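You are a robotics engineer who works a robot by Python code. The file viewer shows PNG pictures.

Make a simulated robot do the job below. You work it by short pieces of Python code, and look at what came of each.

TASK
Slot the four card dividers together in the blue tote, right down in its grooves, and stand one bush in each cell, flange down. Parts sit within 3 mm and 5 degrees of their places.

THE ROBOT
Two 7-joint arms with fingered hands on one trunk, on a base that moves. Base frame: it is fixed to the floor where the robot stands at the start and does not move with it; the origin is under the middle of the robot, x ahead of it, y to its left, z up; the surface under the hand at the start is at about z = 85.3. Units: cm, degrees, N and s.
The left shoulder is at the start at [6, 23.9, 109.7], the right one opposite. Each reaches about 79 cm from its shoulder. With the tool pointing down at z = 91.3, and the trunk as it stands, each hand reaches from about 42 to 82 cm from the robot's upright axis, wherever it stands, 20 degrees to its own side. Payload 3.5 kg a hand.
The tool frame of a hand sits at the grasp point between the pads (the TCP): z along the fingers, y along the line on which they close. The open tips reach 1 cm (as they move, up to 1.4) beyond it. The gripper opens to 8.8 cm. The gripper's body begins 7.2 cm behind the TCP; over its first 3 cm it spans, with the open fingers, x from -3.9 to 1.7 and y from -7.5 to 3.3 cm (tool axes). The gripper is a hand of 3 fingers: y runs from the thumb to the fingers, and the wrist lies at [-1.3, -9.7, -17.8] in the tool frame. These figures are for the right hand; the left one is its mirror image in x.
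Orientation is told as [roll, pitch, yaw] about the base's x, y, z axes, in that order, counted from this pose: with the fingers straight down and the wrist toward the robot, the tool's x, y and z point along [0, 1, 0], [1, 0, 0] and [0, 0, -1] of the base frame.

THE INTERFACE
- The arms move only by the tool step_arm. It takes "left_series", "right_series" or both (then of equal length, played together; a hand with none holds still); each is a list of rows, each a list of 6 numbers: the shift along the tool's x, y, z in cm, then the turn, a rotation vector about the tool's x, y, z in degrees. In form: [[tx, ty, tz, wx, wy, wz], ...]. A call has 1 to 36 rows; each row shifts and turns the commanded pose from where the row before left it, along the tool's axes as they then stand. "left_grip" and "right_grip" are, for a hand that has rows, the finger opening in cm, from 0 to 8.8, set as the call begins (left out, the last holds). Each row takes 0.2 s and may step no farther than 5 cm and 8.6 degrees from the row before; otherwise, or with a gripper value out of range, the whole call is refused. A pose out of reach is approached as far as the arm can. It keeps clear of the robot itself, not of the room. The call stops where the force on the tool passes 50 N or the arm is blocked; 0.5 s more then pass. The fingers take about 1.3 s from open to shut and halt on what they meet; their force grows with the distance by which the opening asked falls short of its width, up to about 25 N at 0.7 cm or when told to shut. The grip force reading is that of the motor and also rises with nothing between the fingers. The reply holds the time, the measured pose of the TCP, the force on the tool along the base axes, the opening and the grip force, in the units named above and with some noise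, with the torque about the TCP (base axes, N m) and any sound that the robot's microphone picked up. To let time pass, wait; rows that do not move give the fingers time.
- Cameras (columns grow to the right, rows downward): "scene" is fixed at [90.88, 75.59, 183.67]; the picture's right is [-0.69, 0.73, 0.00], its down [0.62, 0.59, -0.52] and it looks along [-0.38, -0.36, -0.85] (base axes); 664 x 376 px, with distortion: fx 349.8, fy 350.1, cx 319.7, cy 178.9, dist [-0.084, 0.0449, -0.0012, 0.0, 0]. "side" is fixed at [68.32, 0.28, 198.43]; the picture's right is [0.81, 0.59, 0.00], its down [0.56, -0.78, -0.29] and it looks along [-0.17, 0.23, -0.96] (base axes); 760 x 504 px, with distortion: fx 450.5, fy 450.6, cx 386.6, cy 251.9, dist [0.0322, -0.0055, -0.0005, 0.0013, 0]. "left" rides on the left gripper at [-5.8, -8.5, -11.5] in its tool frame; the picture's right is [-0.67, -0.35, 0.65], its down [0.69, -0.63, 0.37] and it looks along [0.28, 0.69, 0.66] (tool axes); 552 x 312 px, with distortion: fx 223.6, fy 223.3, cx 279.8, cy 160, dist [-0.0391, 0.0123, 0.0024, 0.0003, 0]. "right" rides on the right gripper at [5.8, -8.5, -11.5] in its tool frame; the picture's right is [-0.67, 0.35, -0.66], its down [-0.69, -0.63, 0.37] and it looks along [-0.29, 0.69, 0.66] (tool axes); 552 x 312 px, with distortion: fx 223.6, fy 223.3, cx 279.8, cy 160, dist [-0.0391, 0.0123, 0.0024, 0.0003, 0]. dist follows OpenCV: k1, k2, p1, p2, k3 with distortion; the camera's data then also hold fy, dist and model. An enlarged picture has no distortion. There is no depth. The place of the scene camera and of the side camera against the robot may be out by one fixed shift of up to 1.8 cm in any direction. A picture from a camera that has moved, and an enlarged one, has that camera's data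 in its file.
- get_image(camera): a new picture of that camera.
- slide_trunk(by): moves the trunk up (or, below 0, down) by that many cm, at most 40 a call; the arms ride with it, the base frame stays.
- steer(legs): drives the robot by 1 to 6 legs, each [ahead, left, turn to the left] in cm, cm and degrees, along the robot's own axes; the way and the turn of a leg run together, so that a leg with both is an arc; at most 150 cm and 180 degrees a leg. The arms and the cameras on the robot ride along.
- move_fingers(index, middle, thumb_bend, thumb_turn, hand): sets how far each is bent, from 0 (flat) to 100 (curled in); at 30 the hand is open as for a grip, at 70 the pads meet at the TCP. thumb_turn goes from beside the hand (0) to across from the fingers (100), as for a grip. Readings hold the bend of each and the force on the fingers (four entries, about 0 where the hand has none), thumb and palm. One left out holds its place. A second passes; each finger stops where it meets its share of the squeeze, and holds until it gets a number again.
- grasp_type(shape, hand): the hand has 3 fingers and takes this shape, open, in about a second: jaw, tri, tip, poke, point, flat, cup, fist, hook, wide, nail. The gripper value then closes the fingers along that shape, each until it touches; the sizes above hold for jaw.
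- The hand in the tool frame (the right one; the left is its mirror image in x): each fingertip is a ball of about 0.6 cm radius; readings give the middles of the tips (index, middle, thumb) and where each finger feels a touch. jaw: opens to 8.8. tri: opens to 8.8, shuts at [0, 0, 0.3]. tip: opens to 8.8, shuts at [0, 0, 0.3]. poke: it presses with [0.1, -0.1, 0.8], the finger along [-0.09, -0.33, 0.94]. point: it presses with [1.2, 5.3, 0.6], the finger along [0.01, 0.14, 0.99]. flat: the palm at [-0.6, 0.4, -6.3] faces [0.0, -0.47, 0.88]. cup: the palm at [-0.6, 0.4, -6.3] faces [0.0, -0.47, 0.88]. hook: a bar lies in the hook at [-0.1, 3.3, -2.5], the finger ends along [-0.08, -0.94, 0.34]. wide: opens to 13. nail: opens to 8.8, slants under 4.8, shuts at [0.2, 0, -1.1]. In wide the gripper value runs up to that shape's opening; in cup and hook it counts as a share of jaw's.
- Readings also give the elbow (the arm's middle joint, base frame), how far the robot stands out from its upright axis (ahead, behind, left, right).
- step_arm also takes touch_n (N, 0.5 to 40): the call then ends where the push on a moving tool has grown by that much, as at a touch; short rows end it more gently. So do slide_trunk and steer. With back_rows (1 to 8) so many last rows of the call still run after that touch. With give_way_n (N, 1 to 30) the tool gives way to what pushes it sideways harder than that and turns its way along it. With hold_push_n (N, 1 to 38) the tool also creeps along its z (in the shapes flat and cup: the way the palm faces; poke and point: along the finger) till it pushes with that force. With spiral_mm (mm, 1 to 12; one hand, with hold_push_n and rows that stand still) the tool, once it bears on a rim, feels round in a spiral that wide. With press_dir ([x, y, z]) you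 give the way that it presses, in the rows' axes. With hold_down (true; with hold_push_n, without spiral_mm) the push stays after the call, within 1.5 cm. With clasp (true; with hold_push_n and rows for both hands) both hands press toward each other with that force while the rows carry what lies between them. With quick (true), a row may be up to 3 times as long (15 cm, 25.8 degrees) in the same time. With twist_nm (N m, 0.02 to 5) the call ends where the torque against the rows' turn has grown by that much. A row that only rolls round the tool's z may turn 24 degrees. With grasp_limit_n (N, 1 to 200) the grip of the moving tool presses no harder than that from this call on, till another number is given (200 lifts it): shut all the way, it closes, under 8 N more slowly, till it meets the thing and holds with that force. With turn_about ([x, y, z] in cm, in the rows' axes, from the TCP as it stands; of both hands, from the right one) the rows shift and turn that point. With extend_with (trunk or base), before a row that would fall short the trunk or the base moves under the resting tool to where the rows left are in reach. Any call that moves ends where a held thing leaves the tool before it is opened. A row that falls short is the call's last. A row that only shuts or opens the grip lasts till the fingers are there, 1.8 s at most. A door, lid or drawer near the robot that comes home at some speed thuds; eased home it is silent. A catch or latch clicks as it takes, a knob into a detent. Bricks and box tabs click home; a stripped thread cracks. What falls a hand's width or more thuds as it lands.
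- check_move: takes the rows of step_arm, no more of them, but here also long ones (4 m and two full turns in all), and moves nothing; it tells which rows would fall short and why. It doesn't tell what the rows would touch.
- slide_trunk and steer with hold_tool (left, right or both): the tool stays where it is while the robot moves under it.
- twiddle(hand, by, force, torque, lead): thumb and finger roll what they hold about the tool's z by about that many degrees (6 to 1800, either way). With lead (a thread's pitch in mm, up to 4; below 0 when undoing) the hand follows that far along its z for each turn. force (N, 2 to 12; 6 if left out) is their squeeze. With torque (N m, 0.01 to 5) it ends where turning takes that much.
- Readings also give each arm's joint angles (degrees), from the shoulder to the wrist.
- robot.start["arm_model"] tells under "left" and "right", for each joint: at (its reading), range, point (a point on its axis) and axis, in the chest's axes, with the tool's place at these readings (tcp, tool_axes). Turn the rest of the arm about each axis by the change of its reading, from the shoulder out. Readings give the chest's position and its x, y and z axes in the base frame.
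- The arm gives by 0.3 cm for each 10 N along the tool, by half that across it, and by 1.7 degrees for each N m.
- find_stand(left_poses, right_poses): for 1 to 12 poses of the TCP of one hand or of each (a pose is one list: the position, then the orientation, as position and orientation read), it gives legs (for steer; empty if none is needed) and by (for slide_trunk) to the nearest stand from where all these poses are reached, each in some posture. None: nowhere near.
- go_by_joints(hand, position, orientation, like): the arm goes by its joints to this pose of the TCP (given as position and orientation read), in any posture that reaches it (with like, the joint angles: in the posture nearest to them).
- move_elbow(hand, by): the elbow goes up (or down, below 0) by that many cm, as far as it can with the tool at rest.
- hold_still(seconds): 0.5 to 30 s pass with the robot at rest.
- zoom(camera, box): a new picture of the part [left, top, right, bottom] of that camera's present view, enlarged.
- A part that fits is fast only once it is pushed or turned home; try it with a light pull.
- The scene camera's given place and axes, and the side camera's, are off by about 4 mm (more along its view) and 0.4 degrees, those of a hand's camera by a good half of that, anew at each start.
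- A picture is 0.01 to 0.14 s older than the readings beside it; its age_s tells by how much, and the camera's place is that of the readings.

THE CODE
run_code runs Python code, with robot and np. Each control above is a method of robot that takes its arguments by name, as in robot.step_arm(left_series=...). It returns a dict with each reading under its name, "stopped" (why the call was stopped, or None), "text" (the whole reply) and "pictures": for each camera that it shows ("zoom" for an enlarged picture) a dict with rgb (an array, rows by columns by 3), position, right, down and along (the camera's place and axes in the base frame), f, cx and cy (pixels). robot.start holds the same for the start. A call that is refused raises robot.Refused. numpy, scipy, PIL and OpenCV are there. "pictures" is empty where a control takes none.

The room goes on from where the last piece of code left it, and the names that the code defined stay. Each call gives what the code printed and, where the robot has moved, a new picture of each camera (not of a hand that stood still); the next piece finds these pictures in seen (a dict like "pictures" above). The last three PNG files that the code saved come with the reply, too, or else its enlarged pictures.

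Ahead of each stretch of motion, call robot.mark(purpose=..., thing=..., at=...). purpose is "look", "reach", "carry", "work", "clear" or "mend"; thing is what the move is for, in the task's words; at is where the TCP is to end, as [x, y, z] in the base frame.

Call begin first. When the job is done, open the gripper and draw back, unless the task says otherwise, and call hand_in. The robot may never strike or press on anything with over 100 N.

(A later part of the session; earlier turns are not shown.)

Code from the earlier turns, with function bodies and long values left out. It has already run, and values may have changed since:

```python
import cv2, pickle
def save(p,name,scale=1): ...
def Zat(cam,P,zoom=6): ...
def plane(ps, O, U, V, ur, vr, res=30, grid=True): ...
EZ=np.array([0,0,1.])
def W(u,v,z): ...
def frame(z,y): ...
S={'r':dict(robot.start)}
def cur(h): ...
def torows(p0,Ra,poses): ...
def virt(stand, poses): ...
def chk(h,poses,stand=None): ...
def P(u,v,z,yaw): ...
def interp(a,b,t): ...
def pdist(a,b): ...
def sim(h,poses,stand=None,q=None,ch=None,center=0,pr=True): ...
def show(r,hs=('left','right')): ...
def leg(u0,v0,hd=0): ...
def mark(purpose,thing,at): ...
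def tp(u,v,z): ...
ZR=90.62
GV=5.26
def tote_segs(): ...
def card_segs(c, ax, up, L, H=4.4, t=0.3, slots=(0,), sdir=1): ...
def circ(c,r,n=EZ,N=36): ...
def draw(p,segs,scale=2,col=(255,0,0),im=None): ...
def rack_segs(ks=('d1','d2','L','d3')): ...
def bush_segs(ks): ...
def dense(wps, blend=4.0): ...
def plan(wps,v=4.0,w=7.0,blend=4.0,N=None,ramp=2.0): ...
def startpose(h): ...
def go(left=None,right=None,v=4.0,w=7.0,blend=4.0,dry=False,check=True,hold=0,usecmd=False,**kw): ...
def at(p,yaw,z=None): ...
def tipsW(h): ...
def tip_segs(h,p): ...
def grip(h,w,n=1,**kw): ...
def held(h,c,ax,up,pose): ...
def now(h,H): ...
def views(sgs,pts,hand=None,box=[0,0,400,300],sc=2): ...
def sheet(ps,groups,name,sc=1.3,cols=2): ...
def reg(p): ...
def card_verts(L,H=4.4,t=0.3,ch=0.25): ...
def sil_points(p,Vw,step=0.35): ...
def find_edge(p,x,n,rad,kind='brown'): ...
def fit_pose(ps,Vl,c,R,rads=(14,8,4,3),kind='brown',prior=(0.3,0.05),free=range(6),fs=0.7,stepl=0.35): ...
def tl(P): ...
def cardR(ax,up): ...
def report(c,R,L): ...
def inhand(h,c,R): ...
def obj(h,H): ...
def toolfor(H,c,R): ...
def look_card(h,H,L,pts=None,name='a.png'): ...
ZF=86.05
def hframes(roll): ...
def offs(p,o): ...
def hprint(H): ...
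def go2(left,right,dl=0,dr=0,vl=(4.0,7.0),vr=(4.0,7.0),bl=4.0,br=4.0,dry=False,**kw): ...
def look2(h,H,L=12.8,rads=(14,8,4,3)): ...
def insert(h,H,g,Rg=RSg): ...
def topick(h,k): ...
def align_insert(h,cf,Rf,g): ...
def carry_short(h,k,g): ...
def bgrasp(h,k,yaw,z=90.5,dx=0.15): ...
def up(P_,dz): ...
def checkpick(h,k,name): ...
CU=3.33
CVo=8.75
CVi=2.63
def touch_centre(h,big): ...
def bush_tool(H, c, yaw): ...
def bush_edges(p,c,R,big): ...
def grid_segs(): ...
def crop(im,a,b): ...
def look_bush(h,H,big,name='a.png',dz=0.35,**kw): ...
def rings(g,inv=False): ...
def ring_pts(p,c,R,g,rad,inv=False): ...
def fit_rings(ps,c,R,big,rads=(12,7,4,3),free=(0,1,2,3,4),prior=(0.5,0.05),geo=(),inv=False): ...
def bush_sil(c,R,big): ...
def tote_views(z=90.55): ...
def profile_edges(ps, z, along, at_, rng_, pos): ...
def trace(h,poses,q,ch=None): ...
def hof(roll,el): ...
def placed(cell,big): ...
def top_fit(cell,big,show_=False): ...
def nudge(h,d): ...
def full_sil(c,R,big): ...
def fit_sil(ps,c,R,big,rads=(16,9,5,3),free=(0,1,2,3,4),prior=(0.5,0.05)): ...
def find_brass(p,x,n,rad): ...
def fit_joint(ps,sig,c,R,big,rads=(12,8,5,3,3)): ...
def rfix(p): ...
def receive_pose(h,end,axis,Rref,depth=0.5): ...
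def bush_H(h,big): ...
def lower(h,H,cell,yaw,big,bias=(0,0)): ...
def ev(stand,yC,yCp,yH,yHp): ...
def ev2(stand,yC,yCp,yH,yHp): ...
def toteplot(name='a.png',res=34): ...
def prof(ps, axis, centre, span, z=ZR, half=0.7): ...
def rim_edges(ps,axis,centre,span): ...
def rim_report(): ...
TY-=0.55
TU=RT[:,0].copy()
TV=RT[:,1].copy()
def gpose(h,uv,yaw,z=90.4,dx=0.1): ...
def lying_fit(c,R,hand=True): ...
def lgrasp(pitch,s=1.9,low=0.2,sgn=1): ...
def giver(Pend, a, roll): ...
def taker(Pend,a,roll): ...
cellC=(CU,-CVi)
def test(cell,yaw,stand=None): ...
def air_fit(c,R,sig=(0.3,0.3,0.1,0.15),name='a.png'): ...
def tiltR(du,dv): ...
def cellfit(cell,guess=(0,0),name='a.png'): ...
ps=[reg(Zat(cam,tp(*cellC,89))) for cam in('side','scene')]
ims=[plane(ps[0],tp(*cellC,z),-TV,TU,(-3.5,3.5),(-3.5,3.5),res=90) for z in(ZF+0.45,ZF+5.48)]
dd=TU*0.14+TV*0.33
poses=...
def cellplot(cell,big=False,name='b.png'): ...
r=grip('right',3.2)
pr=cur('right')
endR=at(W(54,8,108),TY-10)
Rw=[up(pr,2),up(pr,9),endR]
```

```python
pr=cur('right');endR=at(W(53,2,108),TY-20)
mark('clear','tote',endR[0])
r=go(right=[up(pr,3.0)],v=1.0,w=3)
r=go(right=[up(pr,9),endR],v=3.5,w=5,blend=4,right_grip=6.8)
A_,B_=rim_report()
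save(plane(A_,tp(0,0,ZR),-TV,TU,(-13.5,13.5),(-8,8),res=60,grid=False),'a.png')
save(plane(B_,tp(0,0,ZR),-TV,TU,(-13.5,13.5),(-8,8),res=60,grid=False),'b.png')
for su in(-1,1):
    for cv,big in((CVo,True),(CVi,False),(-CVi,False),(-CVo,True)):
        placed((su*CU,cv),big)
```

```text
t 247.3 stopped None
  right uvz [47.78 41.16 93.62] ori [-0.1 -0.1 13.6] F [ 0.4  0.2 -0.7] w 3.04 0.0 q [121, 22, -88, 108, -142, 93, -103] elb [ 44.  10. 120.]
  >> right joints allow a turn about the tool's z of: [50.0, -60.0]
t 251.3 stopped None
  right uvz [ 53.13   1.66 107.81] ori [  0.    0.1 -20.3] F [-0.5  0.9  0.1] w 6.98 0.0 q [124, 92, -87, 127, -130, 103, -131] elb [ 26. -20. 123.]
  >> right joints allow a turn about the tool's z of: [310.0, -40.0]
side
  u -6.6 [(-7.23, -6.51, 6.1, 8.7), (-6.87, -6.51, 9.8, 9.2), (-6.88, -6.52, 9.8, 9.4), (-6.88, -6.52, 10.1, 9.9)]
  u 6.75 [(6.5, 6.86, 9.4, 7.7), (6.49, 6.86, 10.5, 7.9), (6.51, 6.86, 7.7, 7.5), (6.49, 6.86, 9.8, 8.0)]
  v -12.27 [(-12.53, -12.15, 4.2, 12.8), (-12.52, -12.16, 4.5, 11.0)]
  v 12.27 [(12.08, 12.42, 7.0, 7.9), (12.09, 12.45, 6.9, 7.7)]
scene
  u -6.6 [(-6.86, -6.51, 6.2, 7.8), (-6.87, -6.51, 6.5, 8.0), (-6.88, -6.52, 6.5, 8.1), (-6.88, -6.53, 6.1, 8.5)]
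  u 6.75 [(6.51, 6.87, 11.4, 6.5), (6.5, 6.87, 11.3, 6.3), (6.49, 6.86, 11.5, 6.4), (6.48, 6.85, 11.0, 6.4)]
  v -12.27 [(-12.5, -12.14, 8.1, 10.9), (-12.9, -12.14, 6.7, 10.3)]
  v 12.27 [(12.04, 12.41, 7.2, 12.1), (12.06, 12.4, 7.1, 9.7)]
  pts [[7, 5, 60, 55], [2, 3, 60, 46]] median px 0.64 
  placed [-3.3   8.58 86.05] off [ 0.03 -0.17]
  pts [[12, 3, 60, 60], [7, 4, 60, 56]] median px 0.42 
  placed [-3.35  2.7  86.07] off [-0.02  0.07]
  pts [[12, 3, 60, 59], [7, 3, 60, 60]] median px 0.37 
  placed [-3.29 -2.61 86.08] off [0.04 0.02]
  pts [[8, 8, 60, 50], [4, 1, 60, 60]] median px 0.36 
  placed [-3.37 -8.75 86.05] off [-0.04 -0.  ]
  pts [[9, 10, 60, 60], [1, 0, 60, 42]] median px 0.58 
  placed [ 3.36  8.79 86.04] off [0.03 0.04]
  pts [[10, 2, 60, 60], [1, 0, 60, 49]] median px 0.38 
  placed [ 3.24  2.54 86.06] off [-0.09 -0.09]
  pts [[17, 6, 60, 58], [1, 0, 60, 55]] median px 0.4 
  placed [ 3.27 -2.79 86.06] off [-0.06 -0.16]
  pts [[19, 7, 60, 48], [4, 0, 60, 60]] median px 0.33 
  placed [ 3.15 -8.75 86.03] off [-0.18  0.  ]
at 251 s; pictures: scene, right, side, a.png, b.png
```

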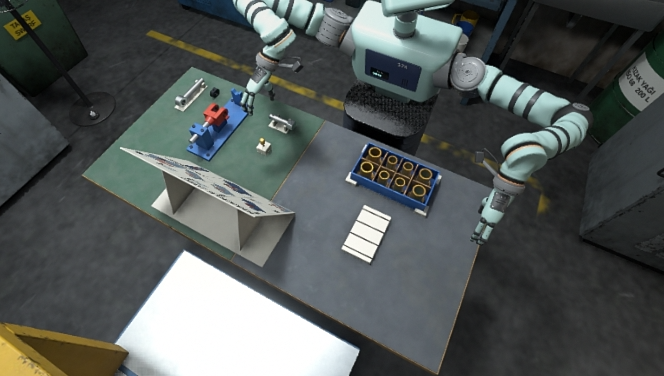

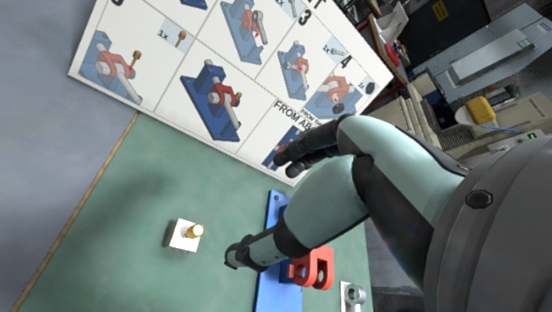

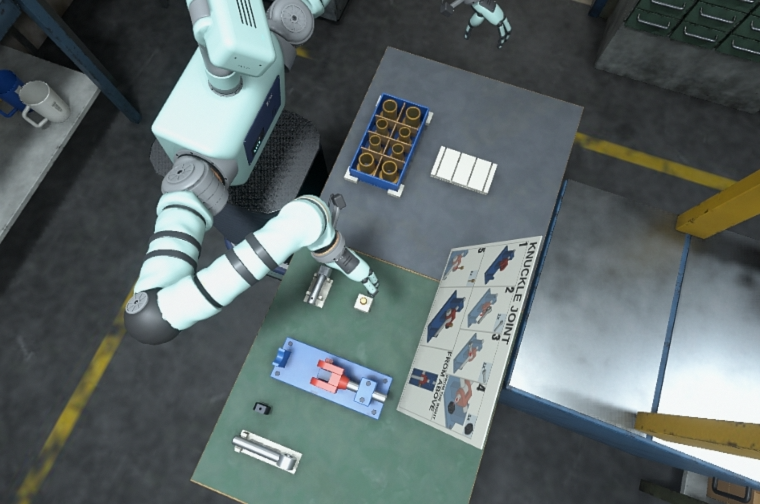

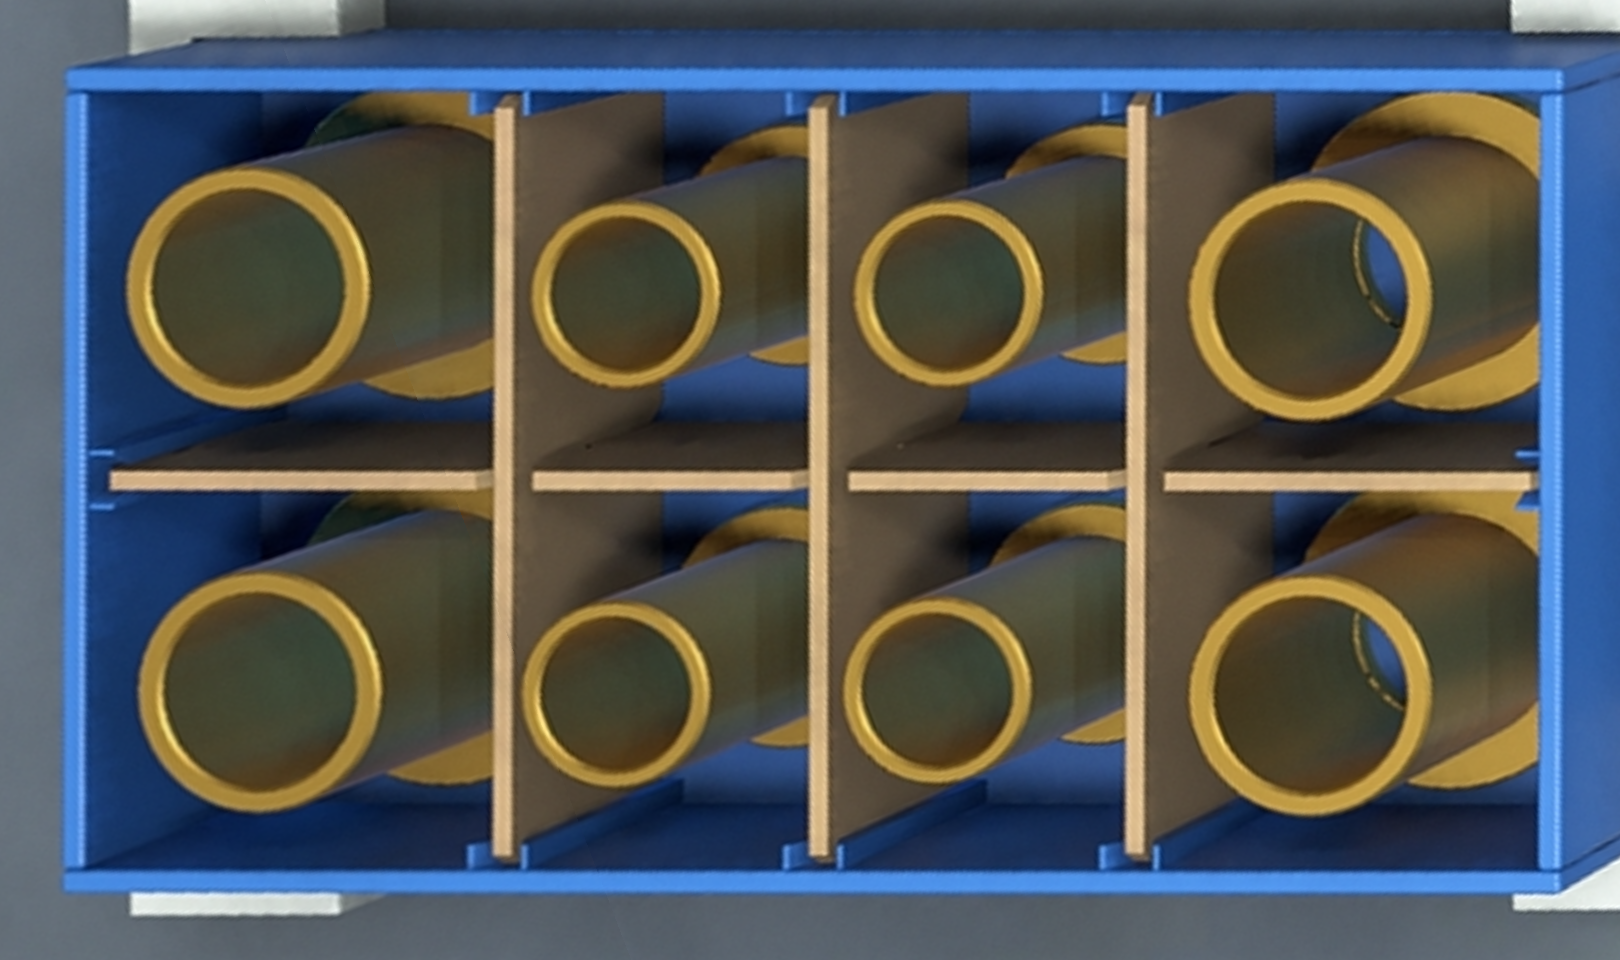

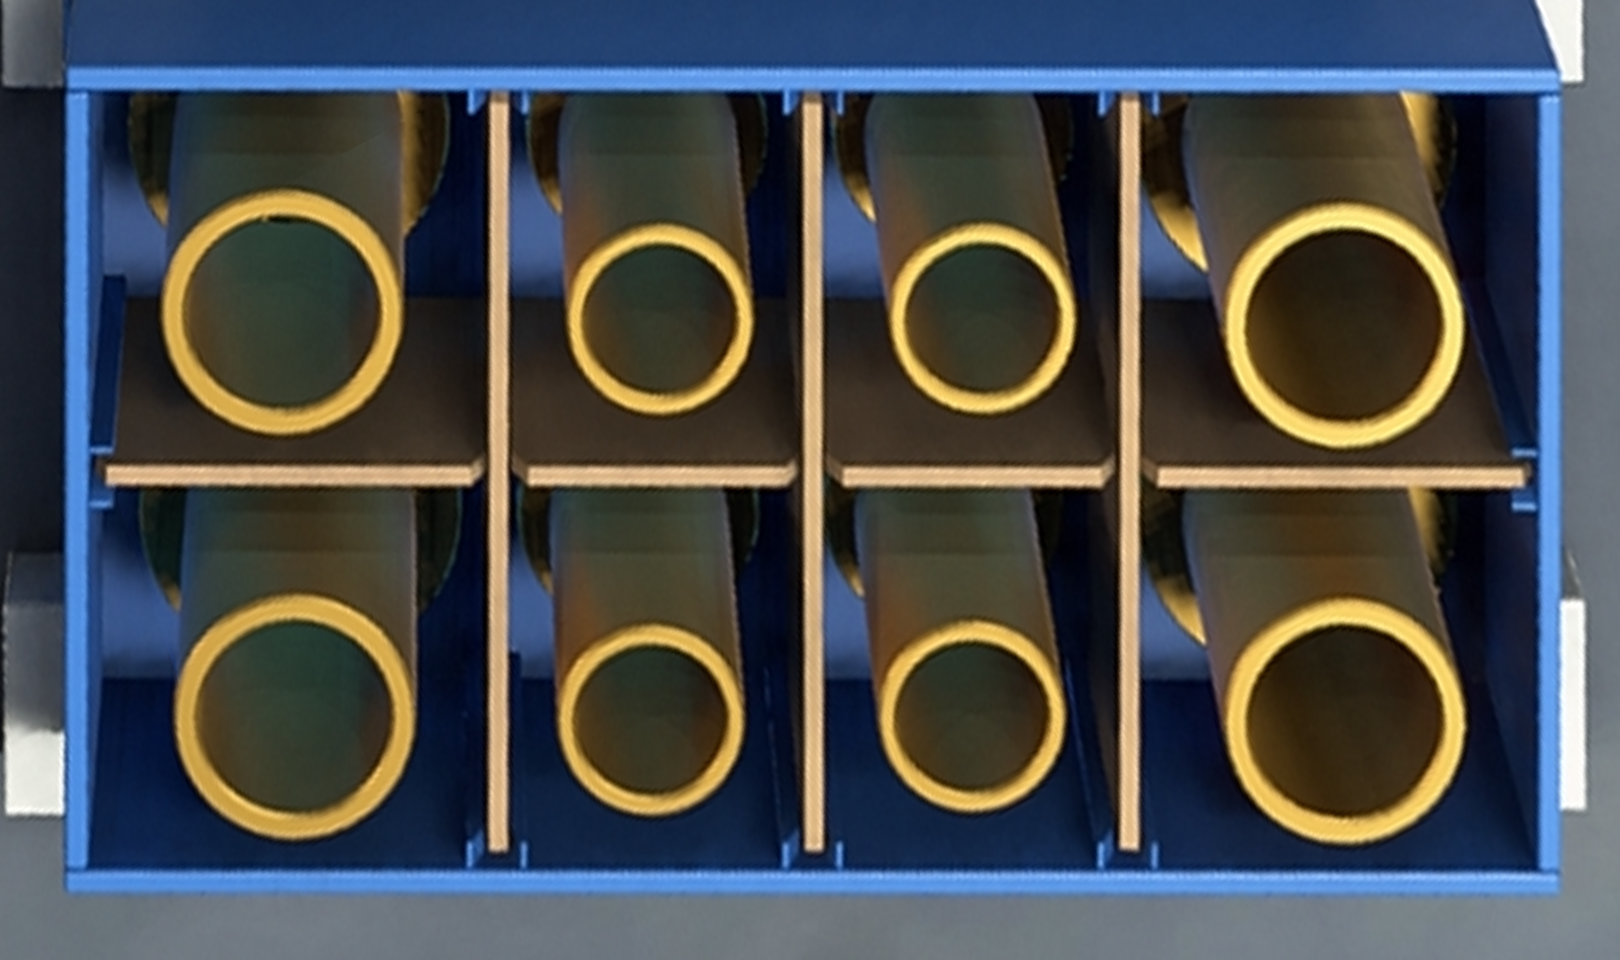

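```python
from scipy.ndimage import gaussian_filter1d as g1
def card_mid(ps,axis,c,span,z):
    x,pf=prof(ps,axis,c,span,z=z,half=0.5);b=g1(pf[:,0]+pf[:,1]+pf[:,2],2);m=b>(b.max()*0.85);return x[m].mean()
def card(axis,c,span):
    zs=np.array([90.1,90.7]);a=[card_mid(A_,axis,c,span,z) for z in zs];b=[card_mid(B_,axis,c,span,z) for z in zs]
    d=np.array(a)-np.array(b);t=d[0]/(d[0]-d[1]);return round(zs[0]+t*0.6,2),round(a[0]+t*(a[1]-a[0])-c,2)
print('long (top z, offset):',[card('u',0,s) for s in((6.5,11),(1,4),(-4,-1),(-11,-6.5))])
for g in(GV,0,-GV):print('short',g,[card('v',g,s) for s in((3.5,5.8),(-5.8,-3.5))])
for su in(-1,1):
    for cv,big in((CVo,True),(CVi,False),(-CVi,False),(-CVo,True)):
        ps=[reg(Zat(cam,tp(su*CU,cv,90))) for cam in('side','scene')]
        c,R=fit_rings(ps,tp(su*CU,cv,ZF),np.eye(3),big);print(su,cv,'top z',tl(c+R[:,2]*5.48)[2].round(2),'tilt',np.degrees(np.arccos(R[2,2])).round(1))
save(Zat('scene',tp(0,0,88),4)['rgb'],'a.png')
```

```text
long (top z, offset): [(90.43, -0.04), (90.45, -0.05), (90.46, -0.04), (90.47, -0.05)]
short 5.26 [(90.49, -0.08), (90.51, -0.06)]
short 0 [(90.47, -0.05), (90.5, -0.07)]
short -5.26 [(90.45, -0.09), (90.48, -0.08)]
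  pts [[6, 5, 60, 57], [2, 4, 60, 42]] median px 0.48 
-1 8.75 top z 91.52 tilt 1.5
  pts [[11, 7, 60, 60], [6, 3, 60, 56]] median px 0.43 
-1 2.63 top z 91.55 tilt 1.0
  pts [[15, 2, 60, 60], [7, 3, 60, 60]] median px 0.41 
-1 -2.63 top z 91.56 tilt 0.6
  pts [[8, 8, 60, 50], [4, 2, 60, 60]] median px 0.38 
-1 -8.75 top z 91.53 tilt 0.3
  pts [[8, 9, 60, 60], [1, 0, 60, 44]] median px 0.54 
1 8.75 top z 91.52 tilt 0.9
  pts [[8, 3, 60, 60], [1, 0, 60, 50]] median px 0.39 
1 2.63 top z 91.54 tilt 0.3
  pts [[17, 7, 60, 57], [2, 0, 59, 52]] median px 0.4 
1 -2.63 top z 91.54 tilt 0.8
  pts [[19, 7, 60, 48], [5, 0, 60, 60]] median px 0.36 
1 -8.75 top z 91.51 tilt 0.2
at 251 s; pictures: a.png
```

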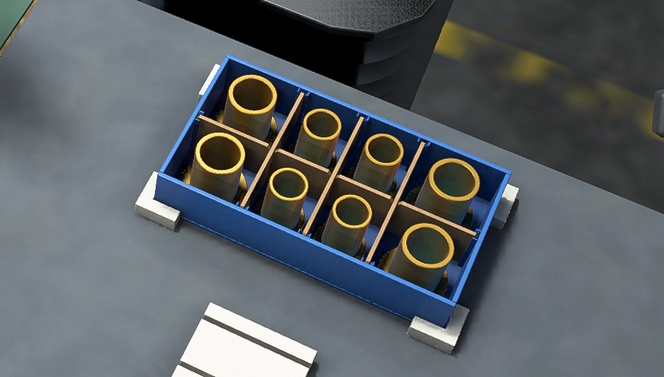

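Request:
hand_in()

```text
Handed in.
```

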